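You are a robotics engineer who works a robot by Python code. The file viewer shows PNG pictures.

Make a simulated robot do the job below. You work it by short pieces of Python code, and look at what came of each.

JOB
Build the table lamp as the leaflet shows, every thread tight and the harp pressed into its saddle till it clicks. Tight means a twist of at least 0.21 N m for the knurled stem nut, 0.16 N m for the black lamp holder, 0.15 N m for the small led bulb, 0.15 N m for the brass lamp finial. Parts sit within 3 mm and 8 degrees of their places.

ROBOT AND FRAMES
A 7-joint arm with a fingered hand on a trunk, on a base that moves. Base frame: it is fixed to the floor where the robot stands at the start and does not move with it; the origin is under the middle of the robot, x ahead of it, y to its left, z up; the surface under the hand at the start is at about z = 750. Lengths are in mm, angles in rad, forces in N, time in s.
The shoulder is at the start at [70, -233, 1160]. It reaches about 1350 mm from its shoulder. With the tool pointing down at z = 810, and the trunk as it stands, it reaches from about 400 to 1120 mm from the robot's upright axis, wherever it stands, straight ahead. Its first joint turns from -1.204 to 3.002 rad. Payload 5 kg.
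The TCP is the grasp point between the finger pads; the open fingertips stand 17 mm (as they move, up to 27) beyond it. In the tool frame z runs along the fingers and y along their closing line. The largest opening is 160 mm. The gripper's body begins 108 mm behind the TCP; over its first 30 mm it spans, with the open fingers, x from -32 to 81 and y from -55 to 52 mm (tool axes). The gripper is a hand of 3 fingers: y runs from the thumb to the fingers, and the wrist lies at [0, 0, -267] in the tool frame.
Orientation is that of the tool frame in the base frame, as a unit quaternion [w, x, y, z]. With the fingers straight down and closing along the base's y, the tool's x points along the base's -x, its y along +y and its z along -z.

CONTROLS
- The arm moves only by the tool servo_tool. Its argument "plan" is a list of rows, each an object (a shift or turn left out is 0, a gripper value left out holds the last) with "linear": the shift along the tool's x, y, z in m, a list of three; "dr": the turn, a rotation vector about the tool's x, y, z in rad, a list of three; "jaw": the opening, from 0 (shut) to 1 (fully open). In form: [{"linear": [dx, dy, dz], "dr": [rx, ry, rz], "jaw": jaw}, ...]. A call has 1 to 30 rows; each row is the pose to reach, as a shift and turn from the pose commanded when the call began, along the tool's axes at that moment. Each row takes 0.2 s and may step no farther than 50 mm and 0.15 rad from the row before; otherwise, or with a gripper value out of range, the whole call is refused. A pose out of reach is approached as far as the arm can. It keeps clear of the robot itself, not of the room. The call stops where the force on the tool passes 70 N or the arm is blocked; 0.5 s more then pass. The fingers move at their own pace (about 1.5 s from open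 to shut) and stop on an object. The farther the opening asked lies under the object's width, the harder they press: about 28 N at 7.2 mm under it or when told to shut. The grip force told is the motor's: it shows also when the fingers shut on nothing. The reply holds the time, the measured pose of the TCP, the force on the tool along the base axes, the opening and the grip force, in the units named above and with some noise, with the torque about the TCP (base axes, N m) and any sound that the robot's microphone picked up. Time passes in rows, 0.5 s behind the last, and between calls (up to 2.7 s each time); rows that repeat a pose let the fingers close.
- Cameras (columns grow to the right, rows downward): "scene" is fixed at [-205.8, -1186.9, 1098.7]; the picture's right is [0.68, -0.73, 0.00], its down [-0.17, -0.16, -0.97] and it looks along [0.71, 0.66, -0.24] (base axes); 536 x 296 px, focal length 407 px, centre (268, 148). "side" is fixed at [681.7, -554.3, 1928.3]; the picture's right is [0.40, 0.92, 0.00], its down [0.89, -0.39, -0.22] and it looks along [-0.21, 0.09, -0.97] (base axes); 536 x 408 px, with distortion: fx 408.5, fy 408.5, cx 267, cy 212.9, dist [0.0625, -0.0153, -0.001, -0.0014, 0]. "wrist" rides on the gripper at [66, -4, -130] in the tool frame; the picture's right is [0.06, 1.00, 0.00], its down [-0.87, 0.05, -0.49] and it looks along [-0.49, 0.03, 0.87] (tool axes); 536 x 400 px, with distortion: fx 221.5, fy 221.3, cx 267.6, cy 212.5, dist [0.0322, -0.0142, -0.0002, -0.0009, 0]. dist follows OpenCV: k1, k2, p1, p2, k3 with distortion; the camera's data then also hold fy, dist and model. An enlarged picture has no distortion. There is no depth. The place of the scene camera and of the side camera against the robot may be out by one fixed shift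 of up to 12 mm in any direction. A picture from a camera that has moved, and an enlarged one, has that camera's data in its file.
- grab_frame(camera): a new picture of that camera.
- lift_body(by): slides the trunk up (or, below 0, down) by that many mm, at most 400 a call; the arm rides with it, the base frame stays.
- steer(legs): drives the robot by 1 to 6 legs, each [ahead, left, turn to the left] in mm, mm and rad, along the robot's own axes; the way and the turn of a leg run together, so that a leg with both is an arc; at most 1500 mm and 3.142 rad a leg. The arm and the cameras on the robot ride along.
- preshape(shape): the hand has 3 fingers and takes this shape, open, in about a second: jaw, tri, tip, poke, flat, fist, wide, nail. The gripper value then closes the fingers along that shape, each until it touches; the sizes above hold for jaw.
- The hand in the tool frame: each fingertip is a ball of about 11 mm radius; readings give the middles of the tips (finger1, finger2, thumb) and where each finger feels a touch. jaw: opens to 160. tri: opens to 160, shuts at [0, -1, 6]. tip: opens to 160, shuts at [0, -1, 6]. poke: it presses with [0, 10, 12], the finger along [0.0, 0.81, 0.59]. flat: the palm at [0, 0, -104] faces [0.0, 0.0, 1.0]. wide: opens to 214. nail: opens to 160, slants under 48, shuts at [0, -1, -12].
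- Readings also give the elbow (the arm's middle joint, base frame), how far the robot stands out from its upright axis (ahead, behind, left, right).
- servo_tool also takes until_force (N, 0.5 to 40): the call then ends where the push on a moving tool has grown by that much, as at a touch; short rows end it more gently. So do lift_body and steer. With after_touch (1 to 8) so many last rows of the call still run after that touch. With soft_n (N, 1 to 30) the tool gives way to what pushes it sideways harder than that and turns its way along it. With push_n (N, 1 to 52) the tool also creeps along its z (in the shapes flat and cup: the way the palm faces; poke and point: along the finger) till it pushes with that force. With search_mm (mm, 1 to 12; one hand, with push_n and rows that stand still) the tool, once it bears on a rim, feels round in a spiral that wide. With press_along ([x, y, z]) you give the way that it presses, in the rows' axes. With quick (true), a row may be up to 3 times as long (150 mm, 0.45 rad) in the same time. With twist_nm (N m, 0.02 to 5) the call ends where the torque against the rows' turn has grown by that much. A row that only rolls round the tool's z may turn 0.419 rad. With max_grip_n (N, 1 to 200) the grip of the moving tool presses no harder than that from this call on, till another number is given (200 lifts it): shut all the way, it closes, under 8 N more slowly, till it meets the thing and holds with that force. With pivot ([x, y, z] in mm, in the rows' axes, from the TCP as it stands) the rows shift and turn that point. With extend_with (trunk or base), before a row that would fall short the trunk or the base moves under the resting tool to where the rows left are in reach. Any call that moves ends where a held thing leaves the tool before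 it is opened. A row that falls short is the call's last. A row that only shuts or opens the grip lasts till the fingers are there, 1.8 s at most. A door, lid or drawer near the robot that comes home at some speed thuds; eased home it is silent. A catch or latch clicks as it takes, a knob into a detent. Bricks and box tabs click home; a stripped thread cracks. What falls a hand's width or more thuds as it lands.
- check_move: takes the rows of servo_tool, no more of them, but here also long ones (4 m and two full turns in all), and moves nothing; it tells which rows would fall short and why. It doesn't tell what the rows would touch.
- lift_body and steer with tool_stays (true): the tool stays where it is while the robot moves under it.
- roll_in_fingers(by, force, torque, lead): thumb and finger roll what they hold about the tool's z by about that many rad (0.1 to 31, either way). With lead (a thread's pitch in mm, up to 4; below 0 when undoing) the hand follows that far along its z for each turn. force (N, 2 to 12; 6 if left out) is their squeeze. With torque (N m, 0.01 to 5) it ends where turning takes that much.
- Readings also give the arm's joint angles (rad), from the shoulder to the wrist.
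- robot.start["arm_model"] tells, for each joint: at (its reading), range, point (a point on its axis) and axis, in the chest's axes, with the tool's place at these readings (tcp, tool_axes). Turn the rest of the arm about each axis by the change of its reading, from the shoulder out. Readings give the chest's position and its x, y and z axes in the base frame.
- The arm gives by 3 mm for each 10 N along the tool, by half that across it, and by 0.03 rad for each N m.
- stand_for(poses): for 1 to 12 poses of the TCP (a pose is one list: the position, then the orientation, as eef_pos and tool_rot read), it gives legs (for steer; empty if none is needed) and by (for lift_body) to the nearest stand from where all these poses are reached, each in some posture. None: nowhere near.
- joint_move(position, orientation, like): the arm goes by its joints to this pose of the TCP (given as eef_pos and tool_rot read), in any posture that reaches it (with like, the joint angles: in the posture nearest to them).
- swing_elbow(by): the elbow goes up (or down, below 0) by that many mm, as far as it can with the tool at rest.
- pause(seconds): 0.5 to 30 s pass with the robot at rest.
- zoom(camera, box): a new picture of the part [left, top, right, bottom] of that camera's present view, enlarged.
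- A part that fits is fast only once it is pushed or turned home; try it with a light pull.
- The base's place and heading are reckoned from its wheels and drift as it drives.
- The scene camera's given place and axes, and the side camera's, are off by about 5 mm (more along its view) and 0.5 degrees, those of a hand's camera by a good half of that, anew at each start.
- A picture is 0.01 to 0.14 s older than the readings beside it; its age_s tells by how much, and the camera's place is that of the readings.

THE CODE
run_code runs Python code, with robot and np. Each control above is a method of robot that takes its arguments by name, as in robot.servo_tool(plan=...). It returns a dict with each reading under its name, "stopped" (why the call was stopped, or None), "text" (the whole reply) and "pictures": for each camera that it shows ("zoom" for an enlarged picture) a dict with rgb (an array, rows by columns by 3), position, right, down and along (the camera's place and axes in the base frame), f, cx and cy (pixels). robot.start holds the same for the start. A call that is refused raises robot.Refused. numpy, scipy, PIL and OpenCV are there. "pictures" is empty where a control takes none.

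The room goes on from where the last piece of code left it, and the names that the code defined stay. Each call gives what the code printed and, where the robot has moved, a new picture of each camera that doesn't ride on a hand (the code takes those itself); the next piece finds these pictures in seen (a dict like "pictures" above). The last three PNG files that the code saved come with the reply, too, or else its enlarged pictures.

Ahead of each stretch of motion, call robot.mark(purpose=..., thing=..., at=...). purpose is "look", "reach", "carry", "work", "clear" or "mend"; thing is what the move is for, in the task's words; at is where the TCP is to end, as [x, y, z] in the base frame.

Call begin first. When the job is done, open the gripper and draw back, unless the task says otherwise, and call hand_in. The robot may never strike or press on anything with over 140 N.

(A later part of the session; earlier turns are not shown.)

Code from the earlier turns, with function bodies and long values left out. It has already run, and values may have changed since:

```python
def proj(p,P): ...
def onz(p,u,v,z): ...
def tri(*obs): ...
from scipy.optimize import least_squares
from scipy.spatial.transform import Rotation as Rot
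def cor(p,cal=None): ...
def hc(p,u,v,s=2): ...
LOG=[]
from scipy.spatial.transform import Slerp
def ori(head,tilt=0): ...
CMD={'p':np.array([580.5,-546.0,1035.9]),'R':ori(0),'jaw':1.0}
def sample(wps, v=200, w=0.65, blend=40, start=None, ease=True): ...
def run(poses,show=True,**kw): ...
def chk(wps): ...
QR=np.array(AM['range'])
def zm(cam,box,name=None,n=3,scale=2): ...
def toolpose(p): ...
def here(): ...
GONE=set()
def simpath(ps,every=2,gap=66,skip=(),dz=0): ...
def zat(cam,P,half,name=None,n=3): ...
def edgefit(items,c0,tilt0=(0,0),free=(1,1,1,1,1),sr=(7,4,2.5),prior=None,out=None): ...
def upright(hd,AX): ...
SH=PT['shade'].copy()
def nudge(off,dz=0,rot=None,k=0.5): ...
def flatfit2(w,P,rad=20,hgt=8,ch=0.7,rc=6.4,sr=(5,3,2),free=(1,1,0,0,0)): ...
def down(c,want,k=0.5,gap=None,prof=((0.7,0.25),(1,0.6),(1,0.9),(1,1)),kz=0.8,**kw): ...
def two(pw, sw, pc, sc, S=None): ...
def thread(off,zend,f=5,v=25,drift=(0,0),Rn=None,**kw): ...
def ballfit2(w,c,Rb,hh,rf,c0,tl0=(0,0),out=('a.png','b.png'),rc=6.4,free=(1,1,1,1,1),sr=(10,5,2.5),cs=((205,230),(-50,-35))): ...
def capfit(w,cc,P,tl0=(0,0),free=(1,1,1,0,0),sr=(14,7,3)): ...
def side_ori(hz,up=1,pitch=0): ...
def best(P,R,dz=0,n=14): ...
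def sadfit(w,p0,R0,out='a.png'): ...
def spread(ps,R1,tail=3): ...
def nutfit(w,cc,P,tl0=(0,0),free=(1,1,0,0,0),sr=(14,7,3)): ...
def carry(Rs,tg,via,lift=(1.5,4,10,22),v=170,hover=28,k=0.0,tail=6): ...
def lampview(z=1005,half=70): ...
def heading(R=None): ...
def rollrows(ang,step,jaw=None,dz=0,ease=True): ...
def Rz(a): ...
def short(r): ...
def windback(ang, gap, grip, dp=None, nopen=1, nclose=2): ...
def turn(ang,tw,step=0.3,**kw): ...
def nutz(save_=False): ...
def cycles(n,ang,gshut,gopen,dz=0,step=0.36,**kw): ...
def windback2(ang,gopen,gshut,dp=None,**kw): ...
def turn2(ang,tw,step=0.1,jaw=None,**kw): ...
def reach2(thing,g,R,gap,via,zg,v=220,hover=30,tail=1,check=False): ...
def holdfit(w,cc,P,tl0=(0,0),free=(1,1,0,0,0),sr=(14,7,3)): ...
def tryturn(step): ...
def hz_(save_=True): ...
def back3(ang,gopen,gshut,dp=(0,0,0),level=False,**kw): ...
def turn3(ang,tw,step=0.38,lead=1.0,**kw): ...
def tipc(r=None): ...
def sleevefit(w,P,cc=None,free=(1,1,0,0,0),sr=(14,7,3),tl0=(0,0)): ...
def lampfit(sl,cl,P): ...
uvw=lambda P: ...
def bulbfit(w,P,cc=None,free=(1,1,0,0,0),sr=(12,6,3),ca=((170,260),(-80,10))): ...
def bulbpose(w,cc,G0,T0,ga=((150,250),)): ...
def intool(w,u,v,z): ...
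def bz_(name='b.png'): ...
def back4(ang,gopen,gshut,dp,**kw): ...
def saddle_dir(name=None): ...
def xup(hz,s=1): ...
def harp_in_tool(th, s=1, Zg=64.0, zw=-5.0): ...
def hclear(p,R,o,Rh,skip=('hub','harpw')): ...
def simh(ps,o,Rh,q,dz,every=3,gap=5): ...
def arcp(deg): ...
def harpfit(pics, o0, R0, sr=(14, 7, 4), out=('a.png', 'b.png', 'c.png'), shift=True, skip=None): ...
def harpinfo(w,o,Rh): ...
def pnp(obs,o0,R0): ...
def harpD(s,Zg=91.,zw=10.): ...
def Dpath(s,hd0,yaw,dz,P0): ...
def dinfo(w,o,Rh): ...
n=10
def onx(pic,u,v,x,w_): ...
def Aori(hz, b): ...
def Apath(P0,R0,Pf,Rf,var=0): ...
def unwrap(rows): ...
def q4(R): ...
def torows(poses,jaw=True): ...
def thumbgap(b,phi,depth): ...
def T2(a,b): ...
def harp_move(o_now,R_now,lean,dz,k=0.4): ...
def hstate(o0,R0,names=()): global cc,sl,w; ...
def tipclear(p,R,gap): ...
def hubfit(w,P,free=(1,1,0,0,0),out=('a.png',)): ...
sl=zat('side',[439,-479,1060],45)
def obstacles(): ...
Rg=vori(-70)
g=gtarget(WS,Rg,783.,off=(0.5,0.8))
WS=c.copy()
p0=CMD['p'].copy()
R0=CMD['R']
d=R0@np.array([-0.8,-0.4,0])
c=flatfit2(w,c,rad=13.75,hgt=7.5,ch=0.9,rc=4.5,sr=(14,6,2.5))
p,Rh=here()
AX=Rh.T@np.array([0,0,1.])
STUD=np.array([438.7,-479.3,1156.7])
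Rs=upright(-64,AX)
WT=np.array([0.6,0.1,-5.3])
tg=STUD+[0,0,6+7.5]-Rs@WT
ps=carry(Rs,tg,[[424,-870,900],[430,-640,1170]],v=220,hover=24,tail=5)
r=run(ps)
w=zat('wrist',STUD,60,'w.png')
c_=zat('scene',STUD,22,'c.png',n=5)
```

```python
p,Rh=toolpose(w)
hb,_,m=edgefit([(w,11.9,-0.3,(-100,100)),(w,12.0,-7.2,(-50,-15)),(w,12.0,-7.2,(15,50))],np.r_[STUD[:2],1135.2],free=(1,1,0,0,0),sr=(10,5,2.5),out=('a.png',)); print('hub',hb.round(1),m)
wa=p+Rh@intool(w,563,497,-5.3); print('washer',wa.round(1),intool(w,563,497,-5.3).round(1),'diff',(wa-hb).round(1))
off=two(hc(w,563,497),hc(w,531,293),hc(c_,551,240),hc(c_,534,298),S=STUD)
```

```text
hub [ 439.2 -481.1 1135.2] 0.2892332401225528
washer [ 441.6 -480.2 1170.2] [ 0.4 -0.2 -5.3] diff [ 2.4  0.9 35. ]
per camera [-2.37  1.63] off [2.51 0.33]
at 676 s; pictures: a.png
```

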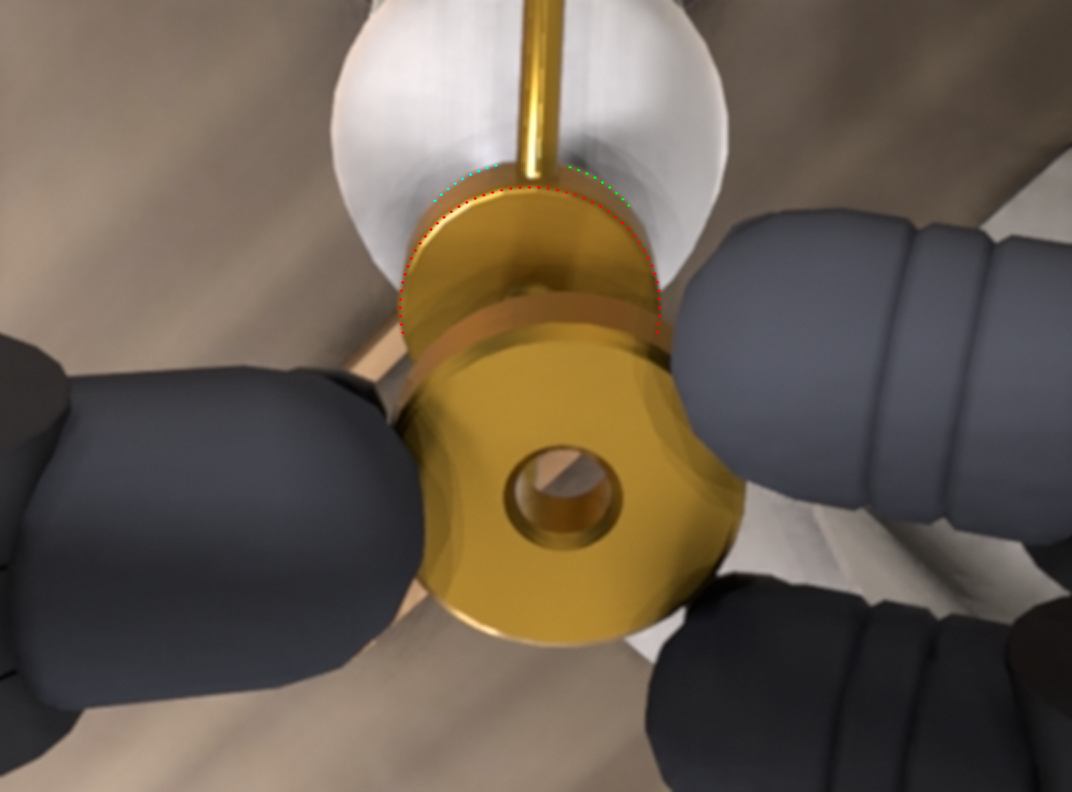

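```python
r=nudge(off,dz=3,k=0.4)
print(here()[0])
w=zat('wrist',STUD,60,'w.png'); c_=zat('scene',STUD,22,'c.png',n=5)
hb,_,m=edgefit([(w,11.9,-0.3,(-90,90)),(w,12.0,-7.2,(-50,-15)),(w,12.0,-7.2,(15,50))],np.r_[STUD[:2],1135.2],free=(1,1,0,0,0),sr=(10,5,2.5)); p,Rh=toolpose(w); print('hub',hb.round(1),m,'diff',(p+Rh@[0.4,-0.2,-5.3]-hb).round(1))
```

```text
e [ 2.9 -0.6  0. ] d [-1.4 -0.6  0. ]
clock: 677.0 | eef_pos: [438.1, -480.4, 1162.4] | tool_rot: [0.004, 0.53, 0.848, 0.007] | force: [-0.1, -1.4, -0.2] | wrist_torque: [0.0, 0.01, 0.01] | finger_gap: 15.8 | gripper_force: 9.3 | fingertips: [[14.8, 17.7, -11.7], [-14.3, 18.2, -11.8], [0.0, -22.6, -12.7]] | touch: [[8.0, 10.8, -2.2], [-8.8, 11.3, -1.7], [-1.6, -14.3, -2.7]] | elbow: [97.8, -644.5, 1751.4] | joints allow a turn about the tool's z of: [1.047, -5.061]
[ 439.25339389 -480.28284732 1162.92537019]
hub [ 439.8 -480.5 1135.2] 0.44325412311291473 diff [-0.2  0.6 33.4]
at 677 s; pictures: scene, side, w.png, c.png
```

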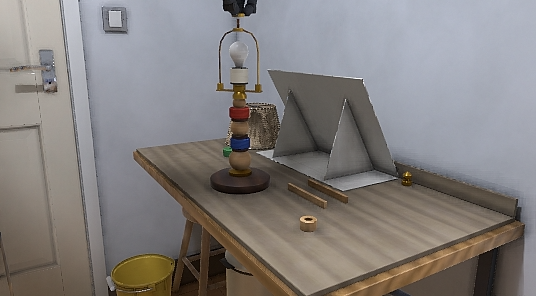

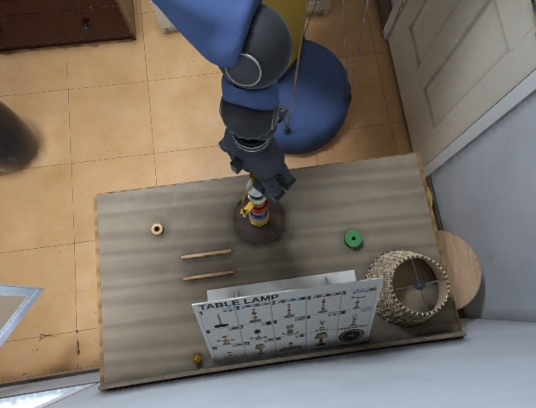

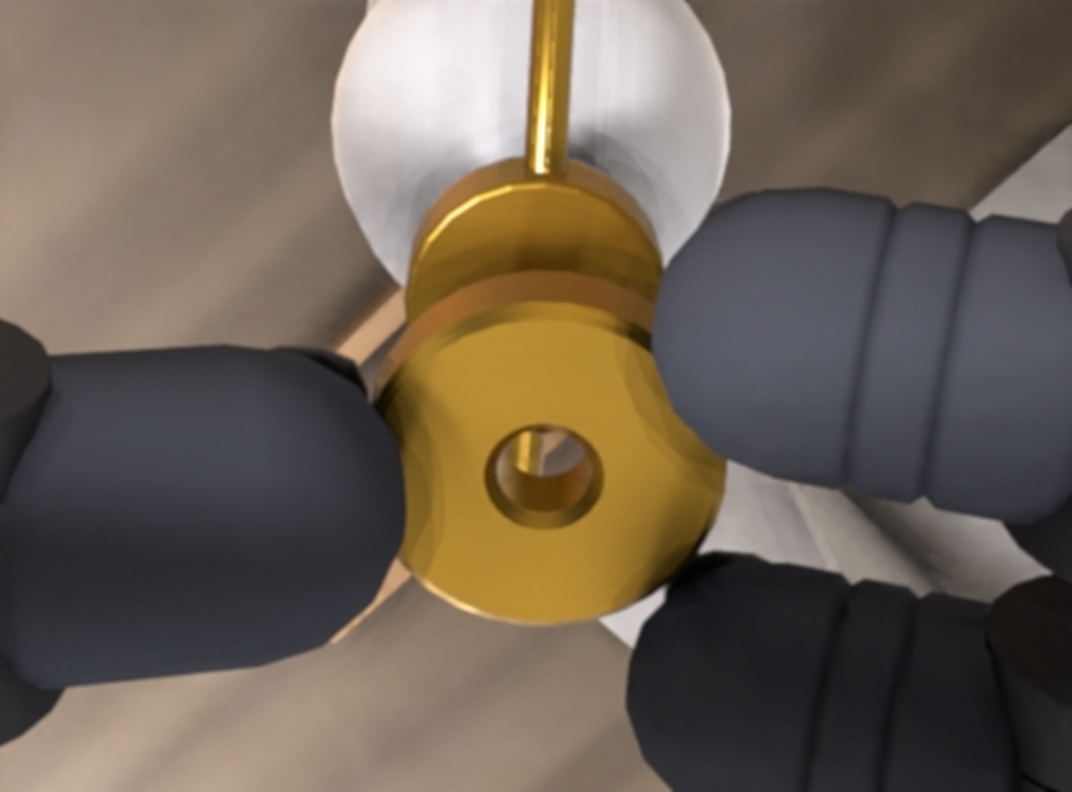

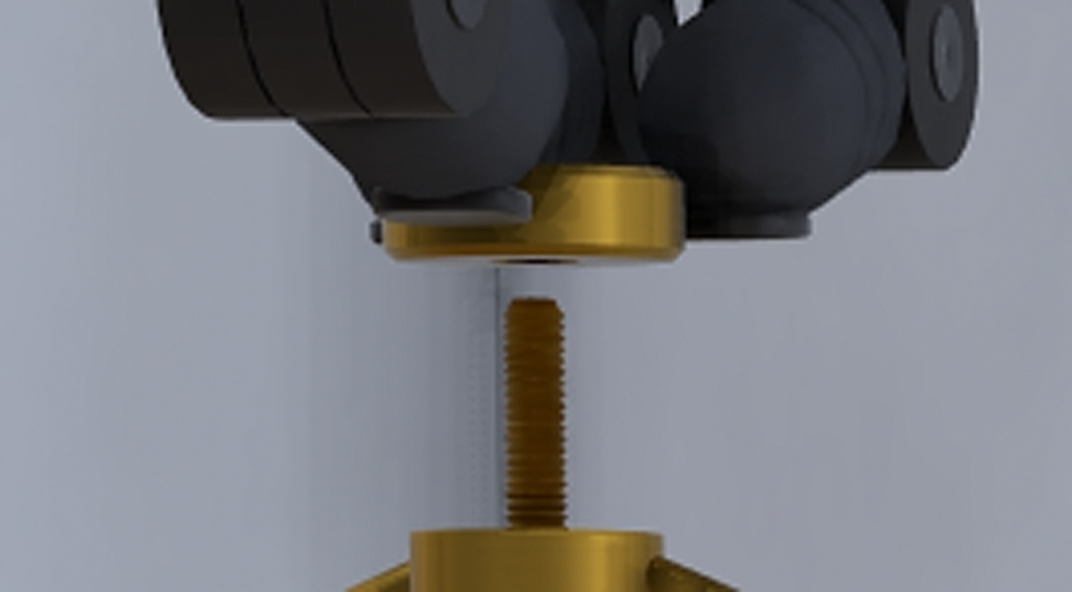

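```python
p0=CMD['p'].copy(); R0=CMD['R']; j=CMD['jaw']
d=np.array([-0.3,-0.3,0])
ps=[(p0+d+[0,0,-z],R0,j) for z in (2.5,5,8,12,16,20,23,25,26.5,27.5)]
r=run(ps,until_force=2.5)
print(here()[0])
w=zat('wrist',STUD-[0,0,15],60,'w.png'); c_=zat('scene',STUD,22,'c.png',n=5)
```

```text
clock: 679.4 | eef_pos: [438.9, -481.1, 1138.3] | tool_rot: [0.004, 0.53, 0.848, 0.007] | force: [0.6, -0.4, -0.1] | wrist_torque: [0.01, 0.01, 0.02] | finger_gap: 15.8 | gripper_force: 8.9 | fingertips: [[14.8, 17.7, -11.7], [-14.3, 18.2, -11.8], [0.0, -22.6, -12.7]] | touch: [[8.7, 10.0, -2.3], [-9.4, 10.7, -2.4], [-1.0, -13.5, -2.9]] | elbow: [109.7, -649.4, 1736.7] | joints allow a turn about the tool's z of: [1.047, -5.061] | stopped in row 9: the force on the tool changed by as much as was asked; the commanded pose now lies on the row's line, as far along as the tool got
[ 438.8399362  -481.27478422 1138.45247892]
at 679 s; pictures: scene, side, w.png, c.png
```

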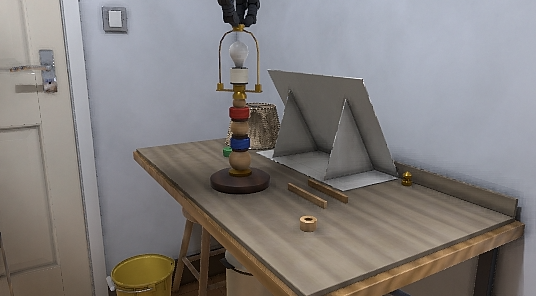

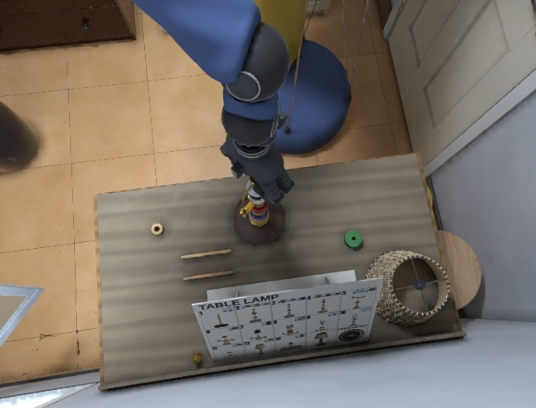

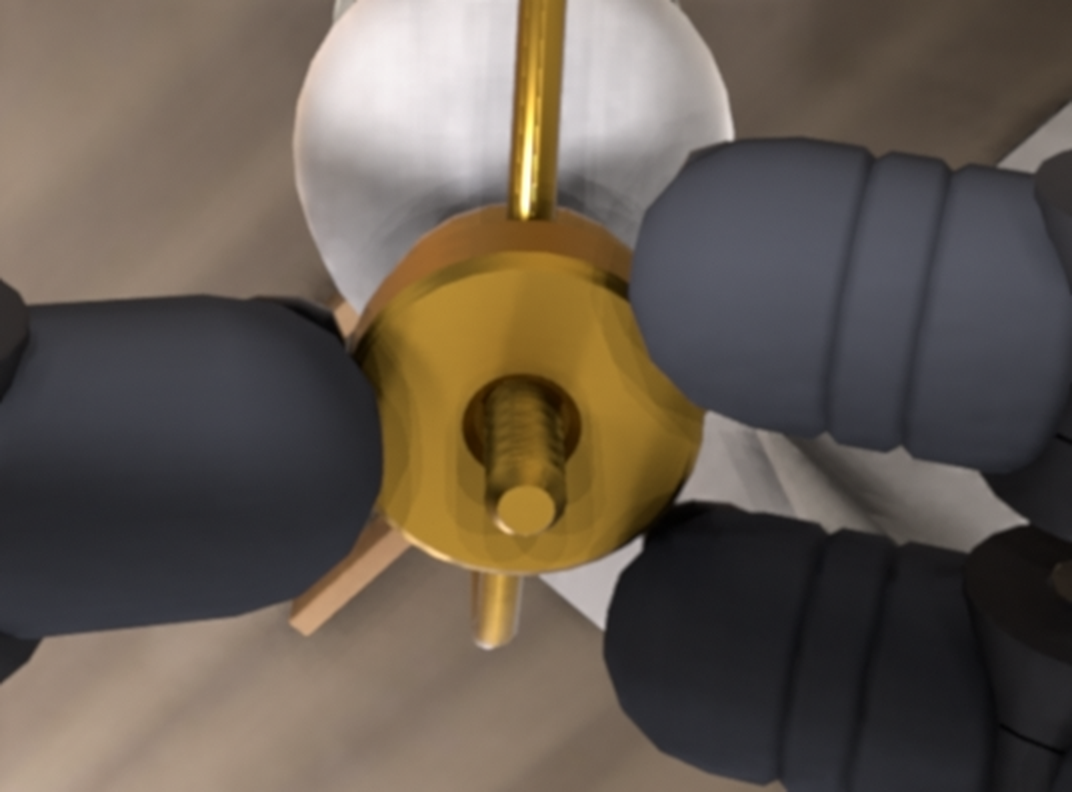

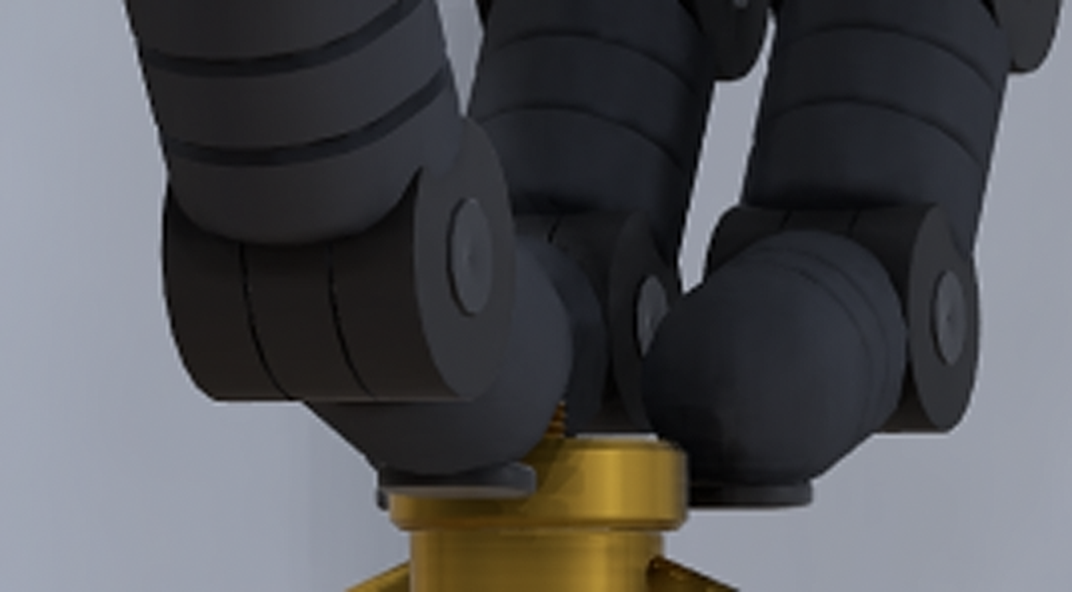

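```python
s1=zat('side',SH-[0,0,30],55,'a.png',n=4)
s2=zat('scene',SH-[0,0,40],40,'b.png',n=4)
s3=zm('side',[285,275,385,351],'c.png',n=4)
print(GONE)
```

```text
{'blue', 'saddle', 'holder', 'foot', 'red', 'sleeve', 'bulb', 'sp3', 'sp2', 'nut', 'ballL', 'ballM', 'ballS', 'sp1', 'cap'}
at 679 s; pictures: a.png, b.png, c.png
```

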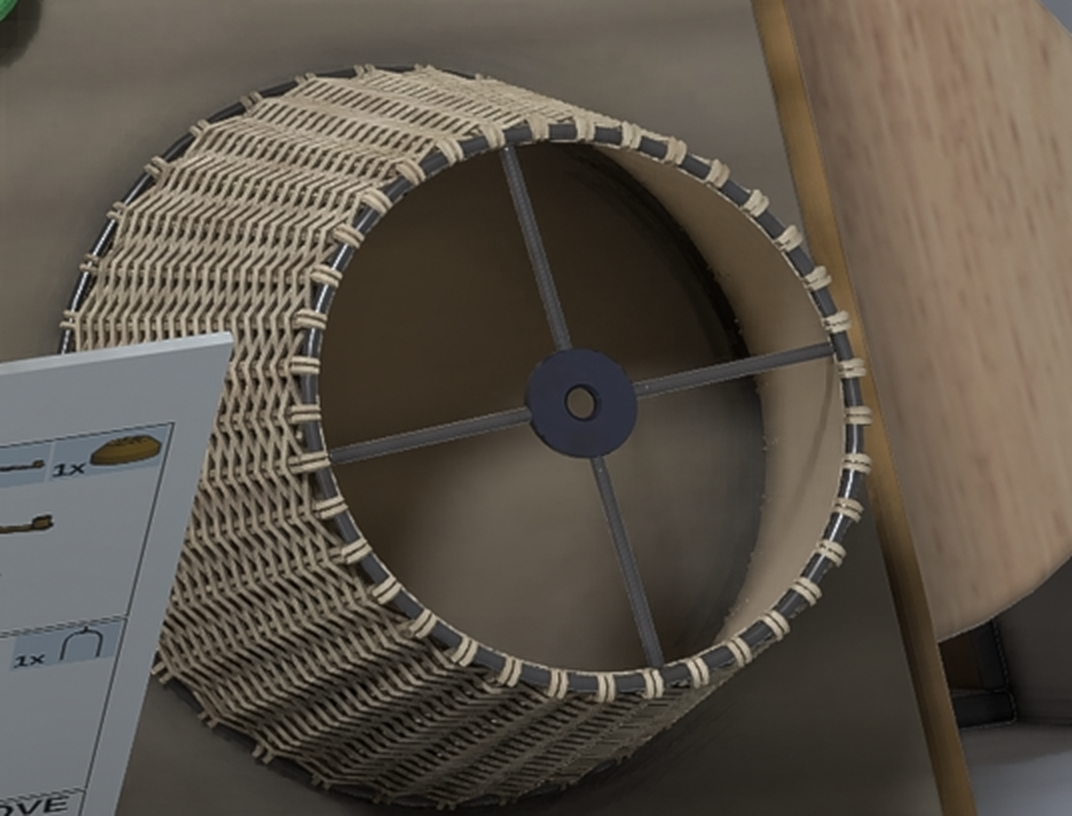

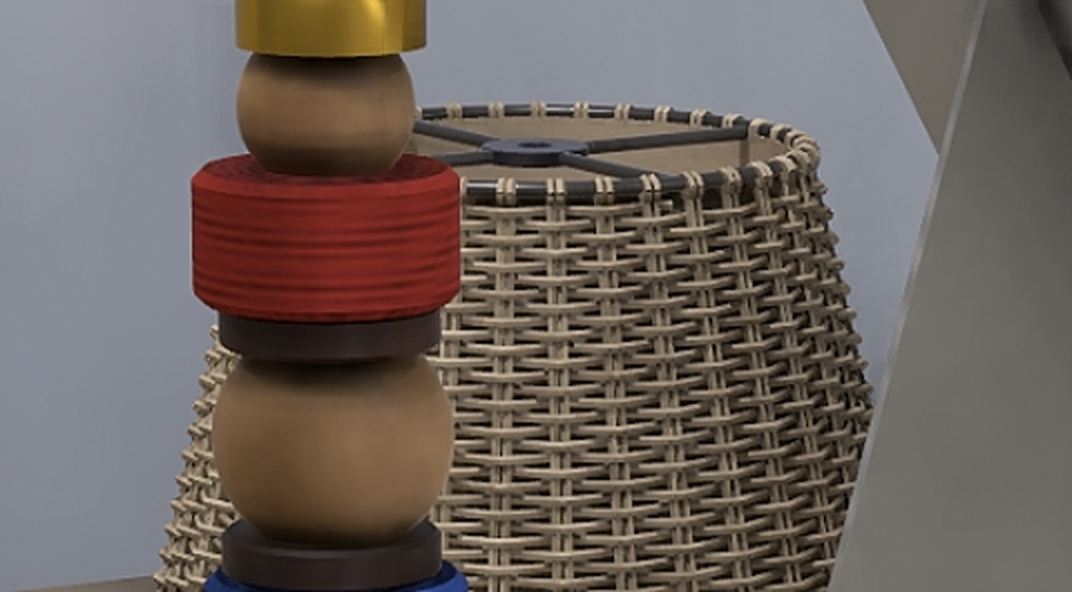

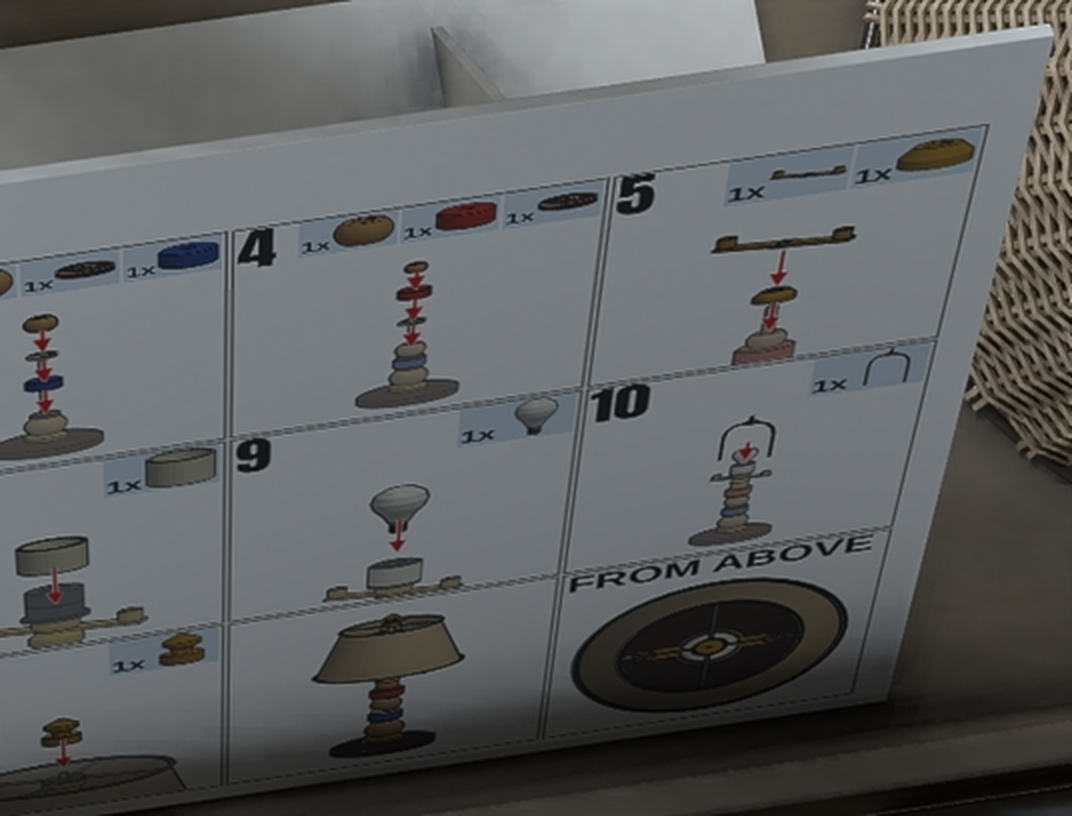

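```python
s3=zm('side',[205,310,305,386],'c.png',n=4)
# refit the shade's hub and ring
hubs=tri([hc(s1,583,402),hc(s2,535,146)]); print(hubs,SH)
for uv in [(507,147),(835,349),(657,667),(328,457)]:
    P=onz(*hc(s1,*uv),SH[2]-2); d=P-onz(*hc(s1,582,403),SH[2]-2); print(np.degrees(np.arctan2(d[1],d[0])).round(1),np.linalg.norm(d).round(1))
for uv in [(540,112),(873,368),(605,702),(288,412)]:
    P=onz(*hc(s1,*uv),SH[2]-2); d=P-onz(*hc(s1,582,403),SH[2]-2); print(np.degrees(np.arctan2(d[1],d[0])).round(1),np.linalg.norm(d).round(1))
Rg=ori(-101.5,0); g=np.r_[SH[:2],SH[2]+24]
p0,R0=CMD['p'].copy(),CMD['R']
rel=[(p0,R0,30/160),(p0+[0,0,3],R0,44/160)]
ps=sample([(p0+[0,0,62],None,60),([600,-270,1170],None,130),(g+[-8,8,90],None,160),(g,None,160)],v=240,blend=60,start=rel[-1])
n=len(ps); sl=Slerp([0,1],Rot.from_matrix([R0,Rg])); ps=[(a,sl(np.clip((i-1)/(n-5),0,1)).as_matrix(),j) for i,(a,b,j) in enumerate(ps)]
ps=rel+ps+[ps[-1]]
simpath(ps,1); print(robot.check_move(plan=torows(ps[:30],False))['text'])
```

```text
Traceback (most recent call last):
  File "code290", line 3, in <module>
    hubs=tri([hc(s1,583,402),hc(s2,535,146)]); print(hubs,SH)
  File "code3", line 23, in tri
    for p,u,v in obs:
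        ^^^^^
ValueError: not enough values to unpack (expected 3, got 2)
at 679 s; pictures: c.png
```

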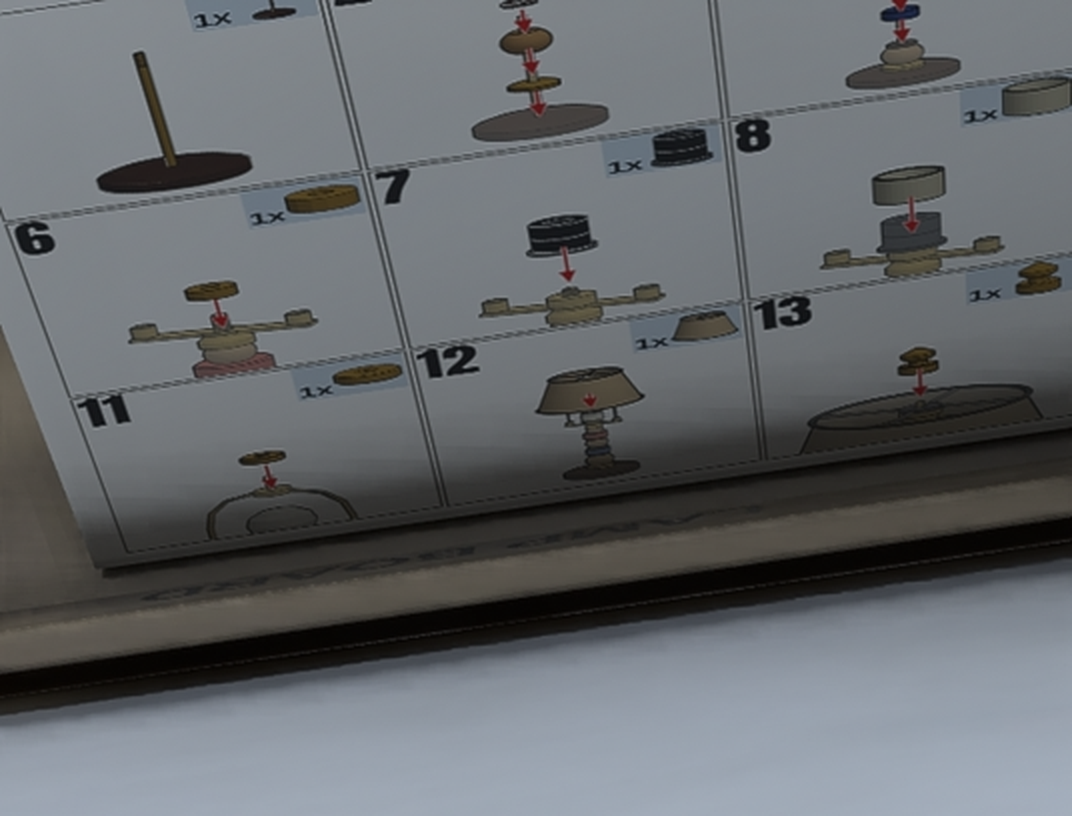

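```python
hubs=tri(hc(s1,583,402),hc(s2,535,146)); print(hubs,SH)
for uv in [(507,147),(835,349),(657,667),(328,457)]:
    P=onz(*hc(s1,*uv),SH[2]-2); d=P-onz(*hc(s1,582,403),SH[2]-2); print(np.degrees(np.arctan2(d[1],d[0])).round(1),np.linalg.norm(d).round(1))
for uv in [(540,112),(873,368),(605,702),(288,412)]:
    P=onz(*hc(s1,*uv),SH[2]-2); d=P-onz(*hc(s1,582,403),SH[2]-2); print(np.degrees(np.arctan2(d[1],d[0])).round(1),np.linalg.norm(d).round(1))
Rg=ori(-101.5,0); g=np.r_[SH[:2],SH[2]+24]
p0,R0=CMD['p'].copy(),CMD['R']
rel=[(p0,R0,30/160),(p0+[0,0,3],R0,44/160)]
ps=sample([(p0+[0,0,62],None,60),([600,-270,1170],None,130),(g+[-8,8,90],None,160),(g,None,160)],v=240,blend=60,start=rel[-1])
n=len(ps); sl=Slerp([0,1],Rot.from_matrix([R0,Rg])); ps=[(a,sl(np.clip((i-1)/(n-5),0,1)).as_matrix(),j) for i,(a,b,j) in enumerate(ps)]
ps=rel+ps+[ps[-1]]
simpath(ps,1); print(robot.check_move(plan=torows(ps[:30],False))['text'])
```

```text
(array([ 777.74656128, -189.12435077,  895.10761721]), [np.float64(0.07474615203717569), np.float64(0.074746152037384)]) [ 777.52900733 -189.53835087  895.48045817]
168.7 66.9
78.4 67.5
-11.8 66.9
-101.7 67.3
160.2 74.7
73.4 75.8
-23.7 74.1
-111.6 75.4
0 [ 439. -481. 1138.] e0 m0.30 j4 [ 0.2  2.2 -0.6  2.2 -0.9  0.3  2. ] [ 111. -661. 1725.] [(10, 'harpw'), (36, 'globe'), (90, 'stem')]
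1 [ 439. -481. 1141.] e0 m0.30 j4 [ 0.3  2.2 -0.6  2.2 -0.9  0.3  2. ] [ 109. -665. 1721.] [(17, 'harpw'), (42, 'globe'), (94, 'stem')]
2 [ 439. -481. 1167.] e0 m0.30 j4 [ 0.3  2.2 -0.6  2.2 -1.   0.3  2. ] [  95. -664. 1729.] [(27, 'harpw'), (65, 'globe'), (118, 'stem')]
3 [ 449. -468. 1197.] e0 m0.31 j4 [ 0.3  2.2 -0.5  2.2 -1.   0.4  2. ] [  95. -659. 1735.] [(33, 'harpw'), (80, 'globe'), (135, 'stem')]
4 [ 477. -432. 1193.] e0 m0.34 j4 [ 0.2  2.2 -0.4  2.2 -1.1  0.4  2.1] [ 137. -653. 1723.] [(27, 'harpw'), (72, 'globe'), (127, 'stem')]
5 [ 505. -394. 1188.] e0 m0.37 j4 [ 0.   2.2 -0.2  2.1 -1.1  0.4  2.3] [ 182. -638. 1715.] [(57, 'harpw'), (84, 'globe'), (131, 'stem')]
6 [ 534. -357. 1182.] e0 m0.41 j2 [-0.1  2.2 -0.1  2.1 -1.1  0.4  2.4] [ 224. -615. 1711.] [(91, 'harpw'), (111, 'globe'), (148, 'stem')]
7 [ 563. -319. 1177.] e0 m0.38 j2 [-0.3  2.2  0.1  2.1 -1.   0.4  2.5] [ 263. -586. 1710.] [(129, 'harpw'), (145, 'globe'), (154, 'leaflet')]
8 [ 592. -285. 1167.] e0 m0.36 j2 [-0.4  2.2  0.2  2.  -1.   0.4  2.6] [ 300. -556. 1706.] [(134, 'leaflet'), (167, 'harpw'), (180, 'globe')]
9 [ 623. -260. 1147.] e0 m0.33 j7 [-0.5  2.2  0.3  1.9 -1.   0.4  2.7] [ 335. -529. 1693.] [(109, 'leaflet'), (190, 'strut0.8'), (192, 'wall')]
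10 [ 655. -241. 1118.] e0 m0.27 j7 [-0.7  2.3  0.3  1.8 -1.   0.4  2.7] [ 368. -505. 1673.] [(86, 'leaflet'), (163, 'wall'), (173, 'strut0.8')]
11 [ 687. -224. 1087.] e0 m0.22 j7 [-0.8  2.3  0.4  1.8 -1.   0.4  2.8] [ 398. -480. 1649.] [(80, 'leaflet'), (135, 'wall'), (165, 'strut0.8')]
12 [ 720. -208. 1057.] e0 m0.17 j7 [-0.9  2.3  0.5  1.7 -1.   0.4  2.8] [ 426. -453. 1623.] [(95, 'leaflet'), (107, 'wall'), (143, 'shade')]
13 [ 751. -192. 1025.] e0 m0.13 j7 [-1.   2.3  0.5  1.6 -0.9  0.4  2.9] [ 450. -425. 1596.] [(80, 'wall'), (111, 'shade'), (116, 'leaflet')]
14 [ 770. -185.  987.] e0 m0.05 j1 [-1.1  2.4  0.5  1.5 -0.9  0.4  2.9] [ 467. -406. 1568.] [(63, 'wall'), (73, 'shade'), (112, 'leaflet')]
15 [ 776. -188.  941.] e13 m0.00 j1 [-1.2  2.4  0.5  1.4 -0.8  0.4  2.9] [ 477. -389. 1552.] [(30, 'shade'), (56, 'wall'), (85, 'leaflet')]
16 [ 778. -190.  919.] e30 m0.00 j1 [-1.2  2.4  0.4  1.4 -0.7  0.4  2.9] [ 481. -375. 1555.] [(12, 'shade'), (54, 'wall'), (77, 'leaflet')]
17 [ 778. -190.  919.] e24 m0.00 j1 [-1.2  2.4  0.4  1.4 -0.7  0.4  2.9] [ 482. -372. 1556.] [(12, 'shade'), (54, 'wall'), (77, 'leaflet')]
every row is in reach
fingertips at the last pose, as now bent (base frame): [[797.0, -178.0, 932.0], [791.0, -208.0, 932.0], [755.0, -185.0, 933.0]]
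at 679 s; pictures: scene, side
```

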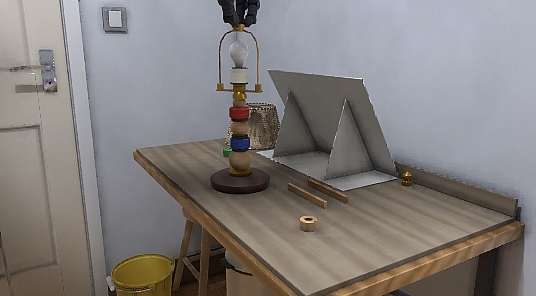

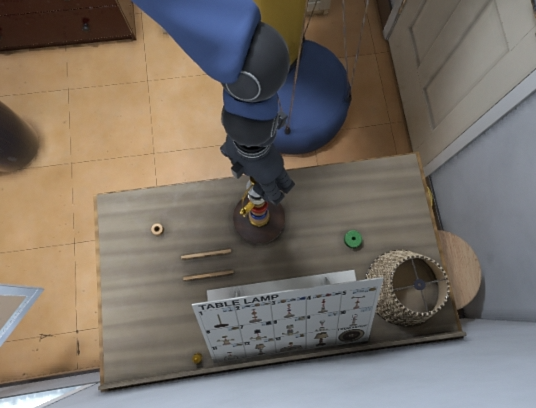

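```python
print(QR)
Rg=ori(-56.6,0); g=np.r_[SH[:2],SH[2]+24]
ps=sample([(p0+[0,0,66],None,60),([600,-270,1175],None,130),(g+[-8,8,90],None,160),(g,None,160)],v=240,blend=50,start=rel[-1])
n=len(ps); sl=Slerp([0,1],Rot.from_matrix([R0,Rg])); ps=[(a,sl(np.clip((i-1)/(n-5),0,1)).as_matrix(),j) for i,(a,b,j) in enumerate(ps)]
ps=rel+ps+[ps[-1]]
simpath(ps,1); print(robot.check_move(plan=torows(ps[:30],False))['text'])
Rf=ori(-19.2,0)
chk([(p0+[0,0,66],R0),([600,-270,1175],Rg),(g,Rg),(g-[0,0,26],Rg),([765,-175,1000],Rg),([700,-190,1190],Rg),([560,-350,1305],Rf),([439,-480,1310],Rf),([439,-480,1146],Rf)])
for L in LOG:
    if L['eef_pos'][1]>-200 and L['eef_pos'][2]<800 : print(L['clock'],L['eef_pos'],L['joint angles'],L['chest position'],L['elbow'])
```

```text
[[-1.15192  2.96706]
 [-0.40143  2.56563]
 [-2.56563  2.56563]
 [ 0.03491  2.51327]
 [-1.46608  1.46608]
 [-2.00713  2.00713]
 [-3.00197  3.00197]]
0 [ 439. -481. 1138.] e0 m0.30 j4 [ 0.2  2.2 -0.6  2.2 -0.9  0.3  2. ] [ 111. -661. 1725.] [(10, 'harpw'), (36, 'globe'), (90, 'stem')]
1 [ 439. -481. 1141.] e0 m0.30 j4 [ 0.3  2.2 -0.6  2.2 -0.9  0.3  2. ] [ 109. -665. 1721.] [(17, 'harpw'), (42, 'globe'), (94, 'stem')]
2 [ 439. -481. 1166.] e0 m0.30 j4 [ 0.3  2.2 -0.6  2.2 -1.   0.3  2. ] [  96. -664. 1728.] [(26, 'harpw'), (64, 'globe'), (117, 'stem')]
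3 [ 446. -472. 1198.] e0 m0.31 j4 [ 0.3  2.2 -0.6  2.2 -1.   0.4  2. ] [  90. -659. 1737.] [(38, 'harpw'), (84, 'globe'), (139, 'stem')]
4 [ 470. -440. 1199.] e0 m0.33 j4 [ 0.2  2.2 -0.4  2.2 -1.   0.4  2.1] [ 125. -653. 1729.] [(26, 'harpw'), (75, 'globe'), (132, 'stem')]
5 [ 497. -405. 1194.] e0 m0.36 j4 [ 0.1  2.2 -0.3  2.2 -1.1  0.4  2.1] [ 167. -640. 1721.] [(44, 'harpw'), (80, 'globe'), (131, 'stem')]
6 [ 524. -369. 1189.] e0 m0.39 j2 [-0.1  2.2 -0.1  2.1 -1.1  0.4  2.1] [ 207. -620. 1719.] [(72, 'harpw'), (97, 'globe'), (140, 'stem')]
7 [ 551. -334. 1184.] e0 m0.38 j2 [-0.2  2.2 -0.   2.1 -1.   0.4  2.2] [ 245. -594. 1719.] [(105, 'harpw'), (122, 'globe'), (158, 'stem')]
8 [ 578. -299. 1178.] e0 m0.35 j2 [-0.3  2.2  0.1  2.  -1.   0.4  2.2] [ 280. -564. 1719.] [(137, 'harpw'), (152, 'globe'), (154, 'leaflet')]
9 [ 607. -271. 1165.] e0 m0.32 j2 [-0.5  2.2  0.2  2.  -1.   0.4  2.2] [ 314. -536. 1712.] [(138, 'leaflet'), (165, 'harpw'), (176, 'globe')]
10 [ 636. -251. 1140.] e0 m0.30 j2 [-0.6  2.3  0.3  1.9 -1.   0.4  2.2] [ 346. -512. 1697.] [(121, 'leaflet'), (190, 'harpw'), (195, 'globe')]
11 [ 666. -235. 1110.] e0 m0.28 j2 [-0.7  2.3  0.3  1.8 -0.9  0.4  2.2] [ 376. -487. 1678.] [(113, 'leaflet'), (171, 'wall'), (197, 'shade')]
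12 [ 696. -220. 1081.] e0 m0.25 j2 [-0.8  2.3  0.4  1.7 -0.9  0.4  2.2] [ 404. -461. 1657.] [(100, 'leaflet'), (146, 'wall'), (170, 'shade')]
13 [ 726. -204. 1052.] e0 m0.22 j2 [-0.9  2.3  0.4  1.6 -0.9  0.4  2.2] [ 430. -434. 1634.] [(73, 'leaflet'), (120, 'wall'), (138, 'shade')]
14 [ 754. -190. 1021.] e0 m0.16 j1 [-1.   2.4  0.4  1.6 -0.9  0.4  2.1] [ 452. -406. 1610.] [(60, 'leaflet'), (97, 'wall'), (106, 'shade')]
15 [ 771. -185.  983.] e0 m0.08 j1 [-1.1  2.4  0.5  1.5 -0.8  0.4  2.1] [ 468. -389. 1583.] [(55, 'leaflet'), (70, 'shade'), (82, 'wall')]
16 [ 776. -188.  940.] e0 m0.01 j1 [-1.1  2.4  0.5  1.5 -0.8  0.4  2.1] [ 479. -379. 1556.] [(28, 'shade'), (57, 'leaflet'), (76, 'wall')]
17 [ 778. -190.  919.] e17 m0.00 j1 [-1.2  2.4  0.4  1.4 -0.7  0.4  2.2] [ 483. -368. 1556.] [(12, 'shade'), (61, 'leaflet'), (74, 'wall')]
18 [ 778. -190.  919.] e11 m0.00 j1 [-1.2  2.4  0.4  1.4 -0.7  0.4  2.2] [ 483. -364. 1557.] [(12, 'shade'), (61, 'leaflet'), (74, 'wall')]
every row is in reach
fingertips at the last pose, as now bent (base frame): [[783.0, -168.0, 932.0], [800.0, -192.0, 932.0], [758.0, -202.0, 933.0]]
every row is in reach
fingertips at the last pose, as now bent (base frame): [[429.0, -458.0, 1158.0], [457.0, -467.0, 1158.0], [430.0, -500.0, 1159.0]]
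108.1 [433.3, -158.8, 778.4] [-0.646, 2.234, 0.204, 2.22, -0.831, 0.113, 0.881] [-255.7, 19.1, 1161.2] [299.2, -458.9, 1423.0]
109.7 [435.6, -160.2, 774.9] [-0.653, 2.234, 0.204, 2.215, -0.826, 0.11, 0.878] [-255.7, 19.1, 1161.2] [302.2, -456.4, 1418.2]
126.6 [481.6, -26.6, 799.1] [-0.82, 2.423, 0.454, 2.091, -0.824, 0.216, 1.569] [-256.2, 20.4, 1159.6] [358.7, -342.8, 1434.9]
127.8 [486.0, -25.9, 775.0] [-0.86, 2.419, 0.45, 2.08, -0.796, 0.176, 1.562] [-256.1, 20.1, 1159.6] [365.5, -343.4, 1415.5]
129.1 [486.2, -26.5, 761.8] [-0.881, 2.421, 0.449, 2.075, -0.785, 0.161, 1.56] [-256.0, 20.2, 1159.6] [370.8, -338.3, 1407.8]
131.3 [481.3, -26.6, 764.4] [-0.878, 2.421, 0.449, 2.082, -0.785, 0.159, 1.567] [-256.1, 20.2, 1159.6] [368.4, -338.7, 1412.6]
169.4 [625.2, -85.9, 784.6] [-0.895, 2.398, 0.412, 1.765, -0.826, 0.347, 1.562] [-254.8, 20.7, 1160.8] [373.0, -347.8, 1396.4]
170.4 [620.9, -84.5, 764.1] [-0.927, 2.4, 0.415, 1.77, -0.806, 0.321, 1.573] [-254.7, 20.6, 1160.8] [379.5, -344.9, 1387.9]
171.5 [624.7, -85.3, 766.0] [-0.927, 2.4, 0.415, 1.763, -0.806, 0.325, 1.569] [-254.7, 20.7, 1160.9] [378.5, -341.3, 1385.3]
249.5 [574.4, -26.1, 799.3] [-0.911, 2.487, 0.569, 1.986, -0.86, 0.248, 1.852] [-194.7, -38.2, 1159.8] [442.8, -360.1, 1413.5]
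250.7 [570.3, -23.3, 765.5] [-0.965, 2.498, 0.564, 1.979, -0.831, 0.206, 1.859] [-194.7, -38.2, 1159.8] [453.2, -345.7, 1399.4]
252.2 [569.9, -22.7, 765.8] [-0.965, 2.496, 0.564, 1.979, -0.829, 0.204, 1.859] [-194.6, -38.1, 1159.8] [456.0, -347.1, 1395.8]
286.1 [551.7, -176.4, 788.0] [-0.717, 2.353, 0.262, 2.091, -0.778, 0.223, 0.309] [-194.2, -39.8, 1159.3] [385.1, -453.6, 1437.9]
287.2 [552.3, -180.0, 768.3] [-0.754, 2.347, 0.26, 2.082, -0.759, 0.197, 0.302] [-194.0, -39.9, 1159.3] [398.2, -453.2, 1425.5]
289.6 [554.9, -181.1, 761.4] [-0.764, 2.346, 0.258, 2.079, -0.754, 0.187, 0.3] [-194.1, -40.0, 1159.3] [400.7, -453.1, 1420.2]
291.7 [555.2, -180.7, 761.3] [-0.766, 2.346, 0.258, 2.079, -0.754, 0.187, 0.3] [-194.1, -40.0, 1159.3] [400.7, -453.1, 1420.2]
293.2 [553.6, -179.8, 791.4] [-0.709, 2.346, 0.257, 2.091, -0.78, 0.225, 0.302] [-194.1, -39.9, 1159.2] [384.7, -457.0, 1438.5]
at 679 s; pictures: scene, side
```

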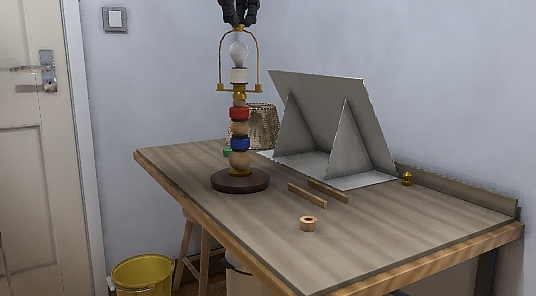

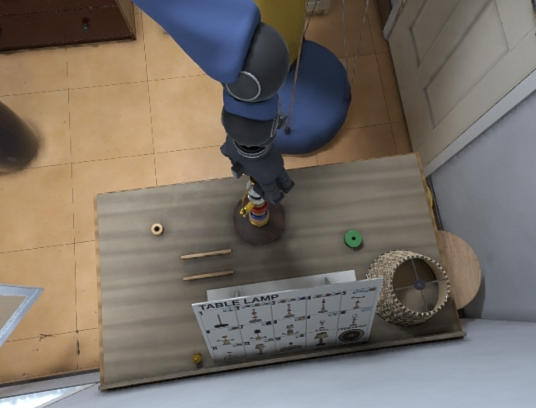

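```python
p0,R0=CMD['p'].copy(),CMD['R']
robot.mark(purpose='clear',thing='brass washer',at=[float(p0[0]),float(p0[1]),1190.])
rel=[(p0,R0,28/160),(p0+[0,0,2],R0,40/160),(p0+[0,0,16],R0,46/160),(p0+[0,0,38],R0,56/160),(p0+[0,0,52],R0,66/160)]
r=run(rel)
if not r['stopped']:
    r=reach2('shade',g,Rg,160,[[470,-440,1205],[600,-270,1175]],893.5,v=240,hover=75)
    w=robot.grab_frame(camera='wrist')['pictures']['wrist']; w=zat('wrist',SH,150,'w.png')
    c_=zat('scene',STUD,22,'c.png',n=5)
    print(r['joint angles'])
```

```text
clock: 681.7 | eef_pos: [439.2, -479.6, 1190.7] | tool_rot: [0.004, 0.53, 0.848, 0.007] | force: [0.1, -0.6, 0.7] | wrist_torque: [-0.01, 0.0, 0.01] | finger_gap: 59.1 | gripper_force: 0.0 | fingertips: [[15.1, 41.9, 0.2], [-14.5, 41.3, -0.3], [0.1, -44.2, 1.2]] | elbow: [81.6, -638.6, 1765.2] | joints allow a turn about the tool's z of: [1.047, -5.061]
clock: 685.6 | eef_pos: [773.5, -189.9, 919.4] | tool_rot: [0.0, 0.474, 0.881, 0.001] | force: [-0.8, -0.2, 0.2] | mean force: [0.21, 0.02, -0.35] | wrist_torque: [0.02, -0.01, -0.01] | finger_gap: 160.0 | gripper_force: 0.1 | fingertips: [[15.4, 91.5, 7.1], [-14.8, 90.7, 6.9], [-0.8, -92.1, 5.0]] | elbow: [479.5, -361.4, 1567.2] | joints allow a turn about the tool's z of: [0.698, -5.236]
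off [-3.7  0.6  0.1]
[-1.126, 2.456, 0.36, 1.482, -0.672, 0.401, 2.192]
at 686 s; pictures: scene, side, w.png, c.png
```

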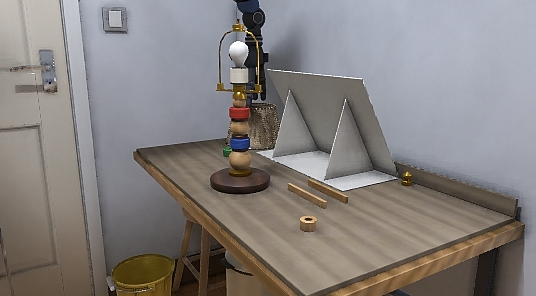

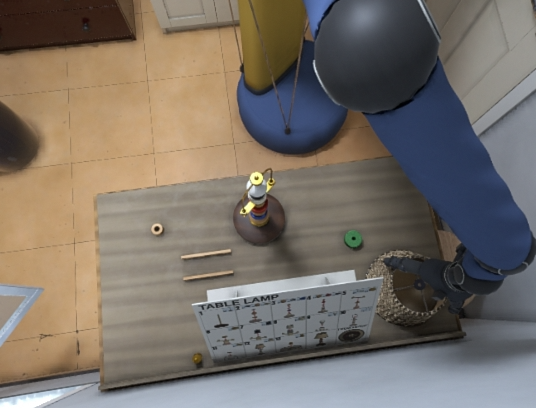

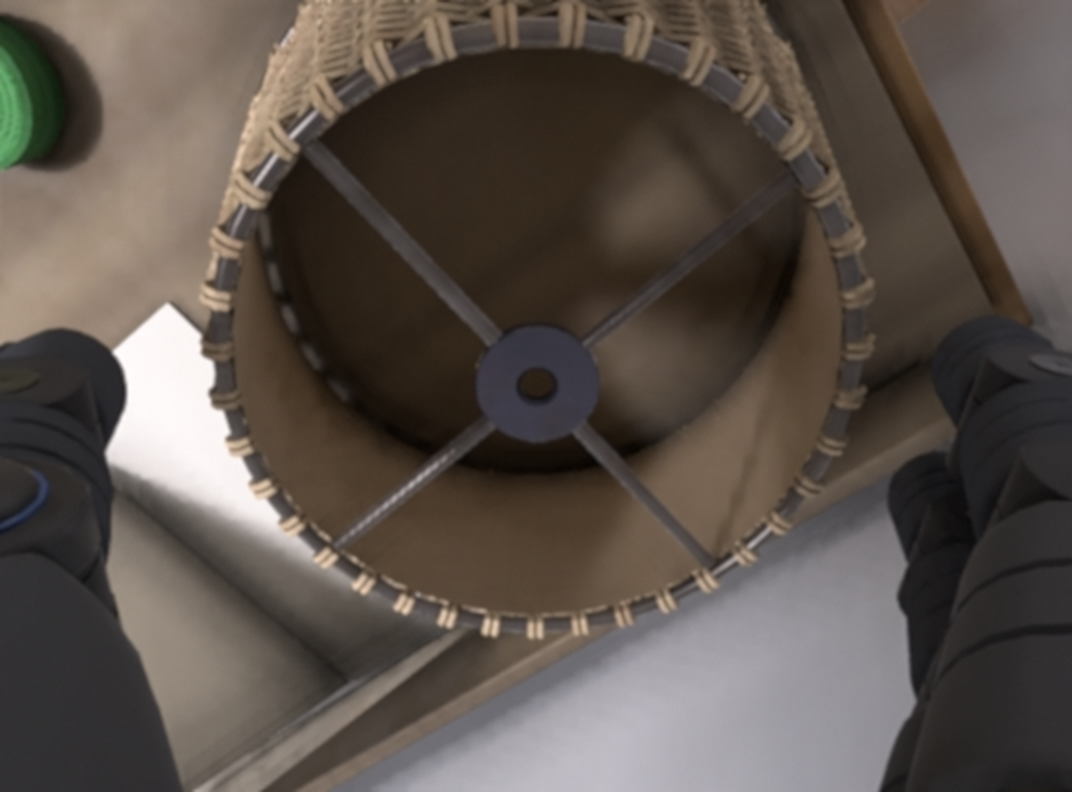

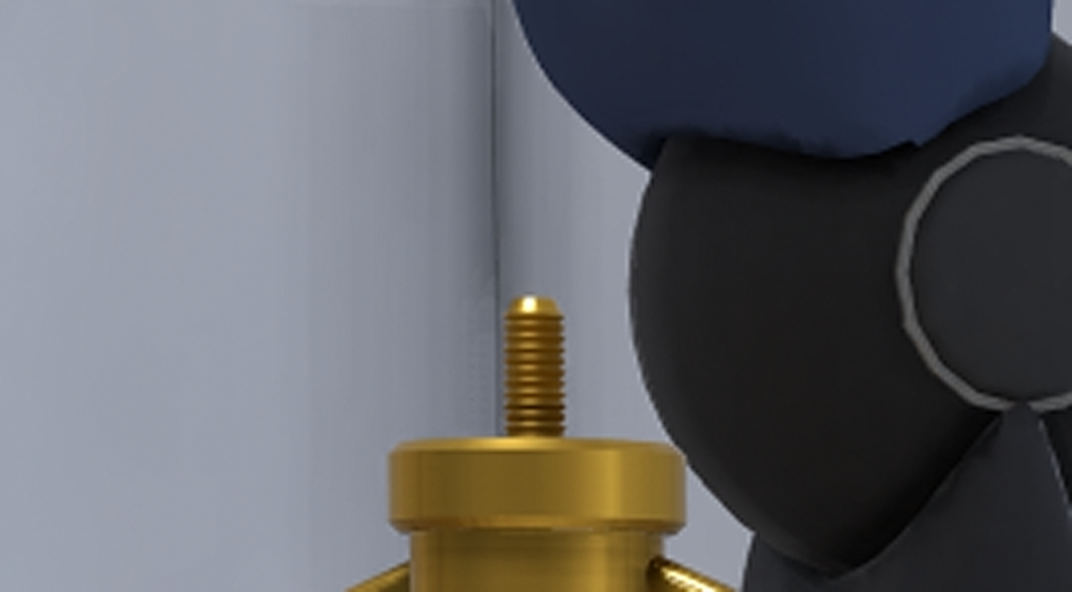

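```python
p,Rh=toolpose(w)
c=onz(*hc(w,537,384),SH[2]); print('hub',c.round(1),'tool',(Rh.T@(c-p)).round(1), p.round(1))
pts=[(540,30),(410,58),(305,125),(232,268),(222,374),(250,468),(345,570),(470,622),(556,628),(686,592),(795,508),(848,372),(850,268),(773,115),(668,52)]
for z in(892,893,894,895):
    Q=np.array([onz(*hc(w,*uv),z)[:2] for uv in pts]); so=least_squares(lambda x:np.linalg.norm(Q-x[:2],axis=1)-x[2],[c[0],c[1],70]); print(z,so.x.round(1),np.abs(so.fun).max().round(2))
for uv in[(312,147),(797,178),(711,564),(336,546)]:
    d=onz(*hc(w,*uv),893.5)-c; print(np.degrees(np.arctan2(d[1],d[0])).round(1),np.linalg.norm(d[:2]).round(1))
s1=zat('side',SH,55,'a.png',n=4); s2=zat('scene',SH,40,'b.png',n=4)
print(tri(hc(w,537,384),(cor(s1),*proj(cor(s1),hubs[0])[0])))
```

```text
hub [ 776.2 -187.3  895.5] tool [-0.3  2.4 24.2] [ 774.  -188.4  919.7]
892 [ 777.9 -189.1   71.4] 1.44
893 [ 777.6 -188.8   71. ] 1.44
894 [ 777.3 -188.4   70.6] 1.43
895 [ 777.  -188.1   70.1] 1.42
168.9 65.9
77.5 67.0
-11.6 68.2
-100.8 67.9
(array([ 777.55967136, -188.27049757,  892.32959223]), [np.float64(0.4625699565184591), np.float64(0.46256995651887256)])
at 686 s; pictures: a.png, b.png
```

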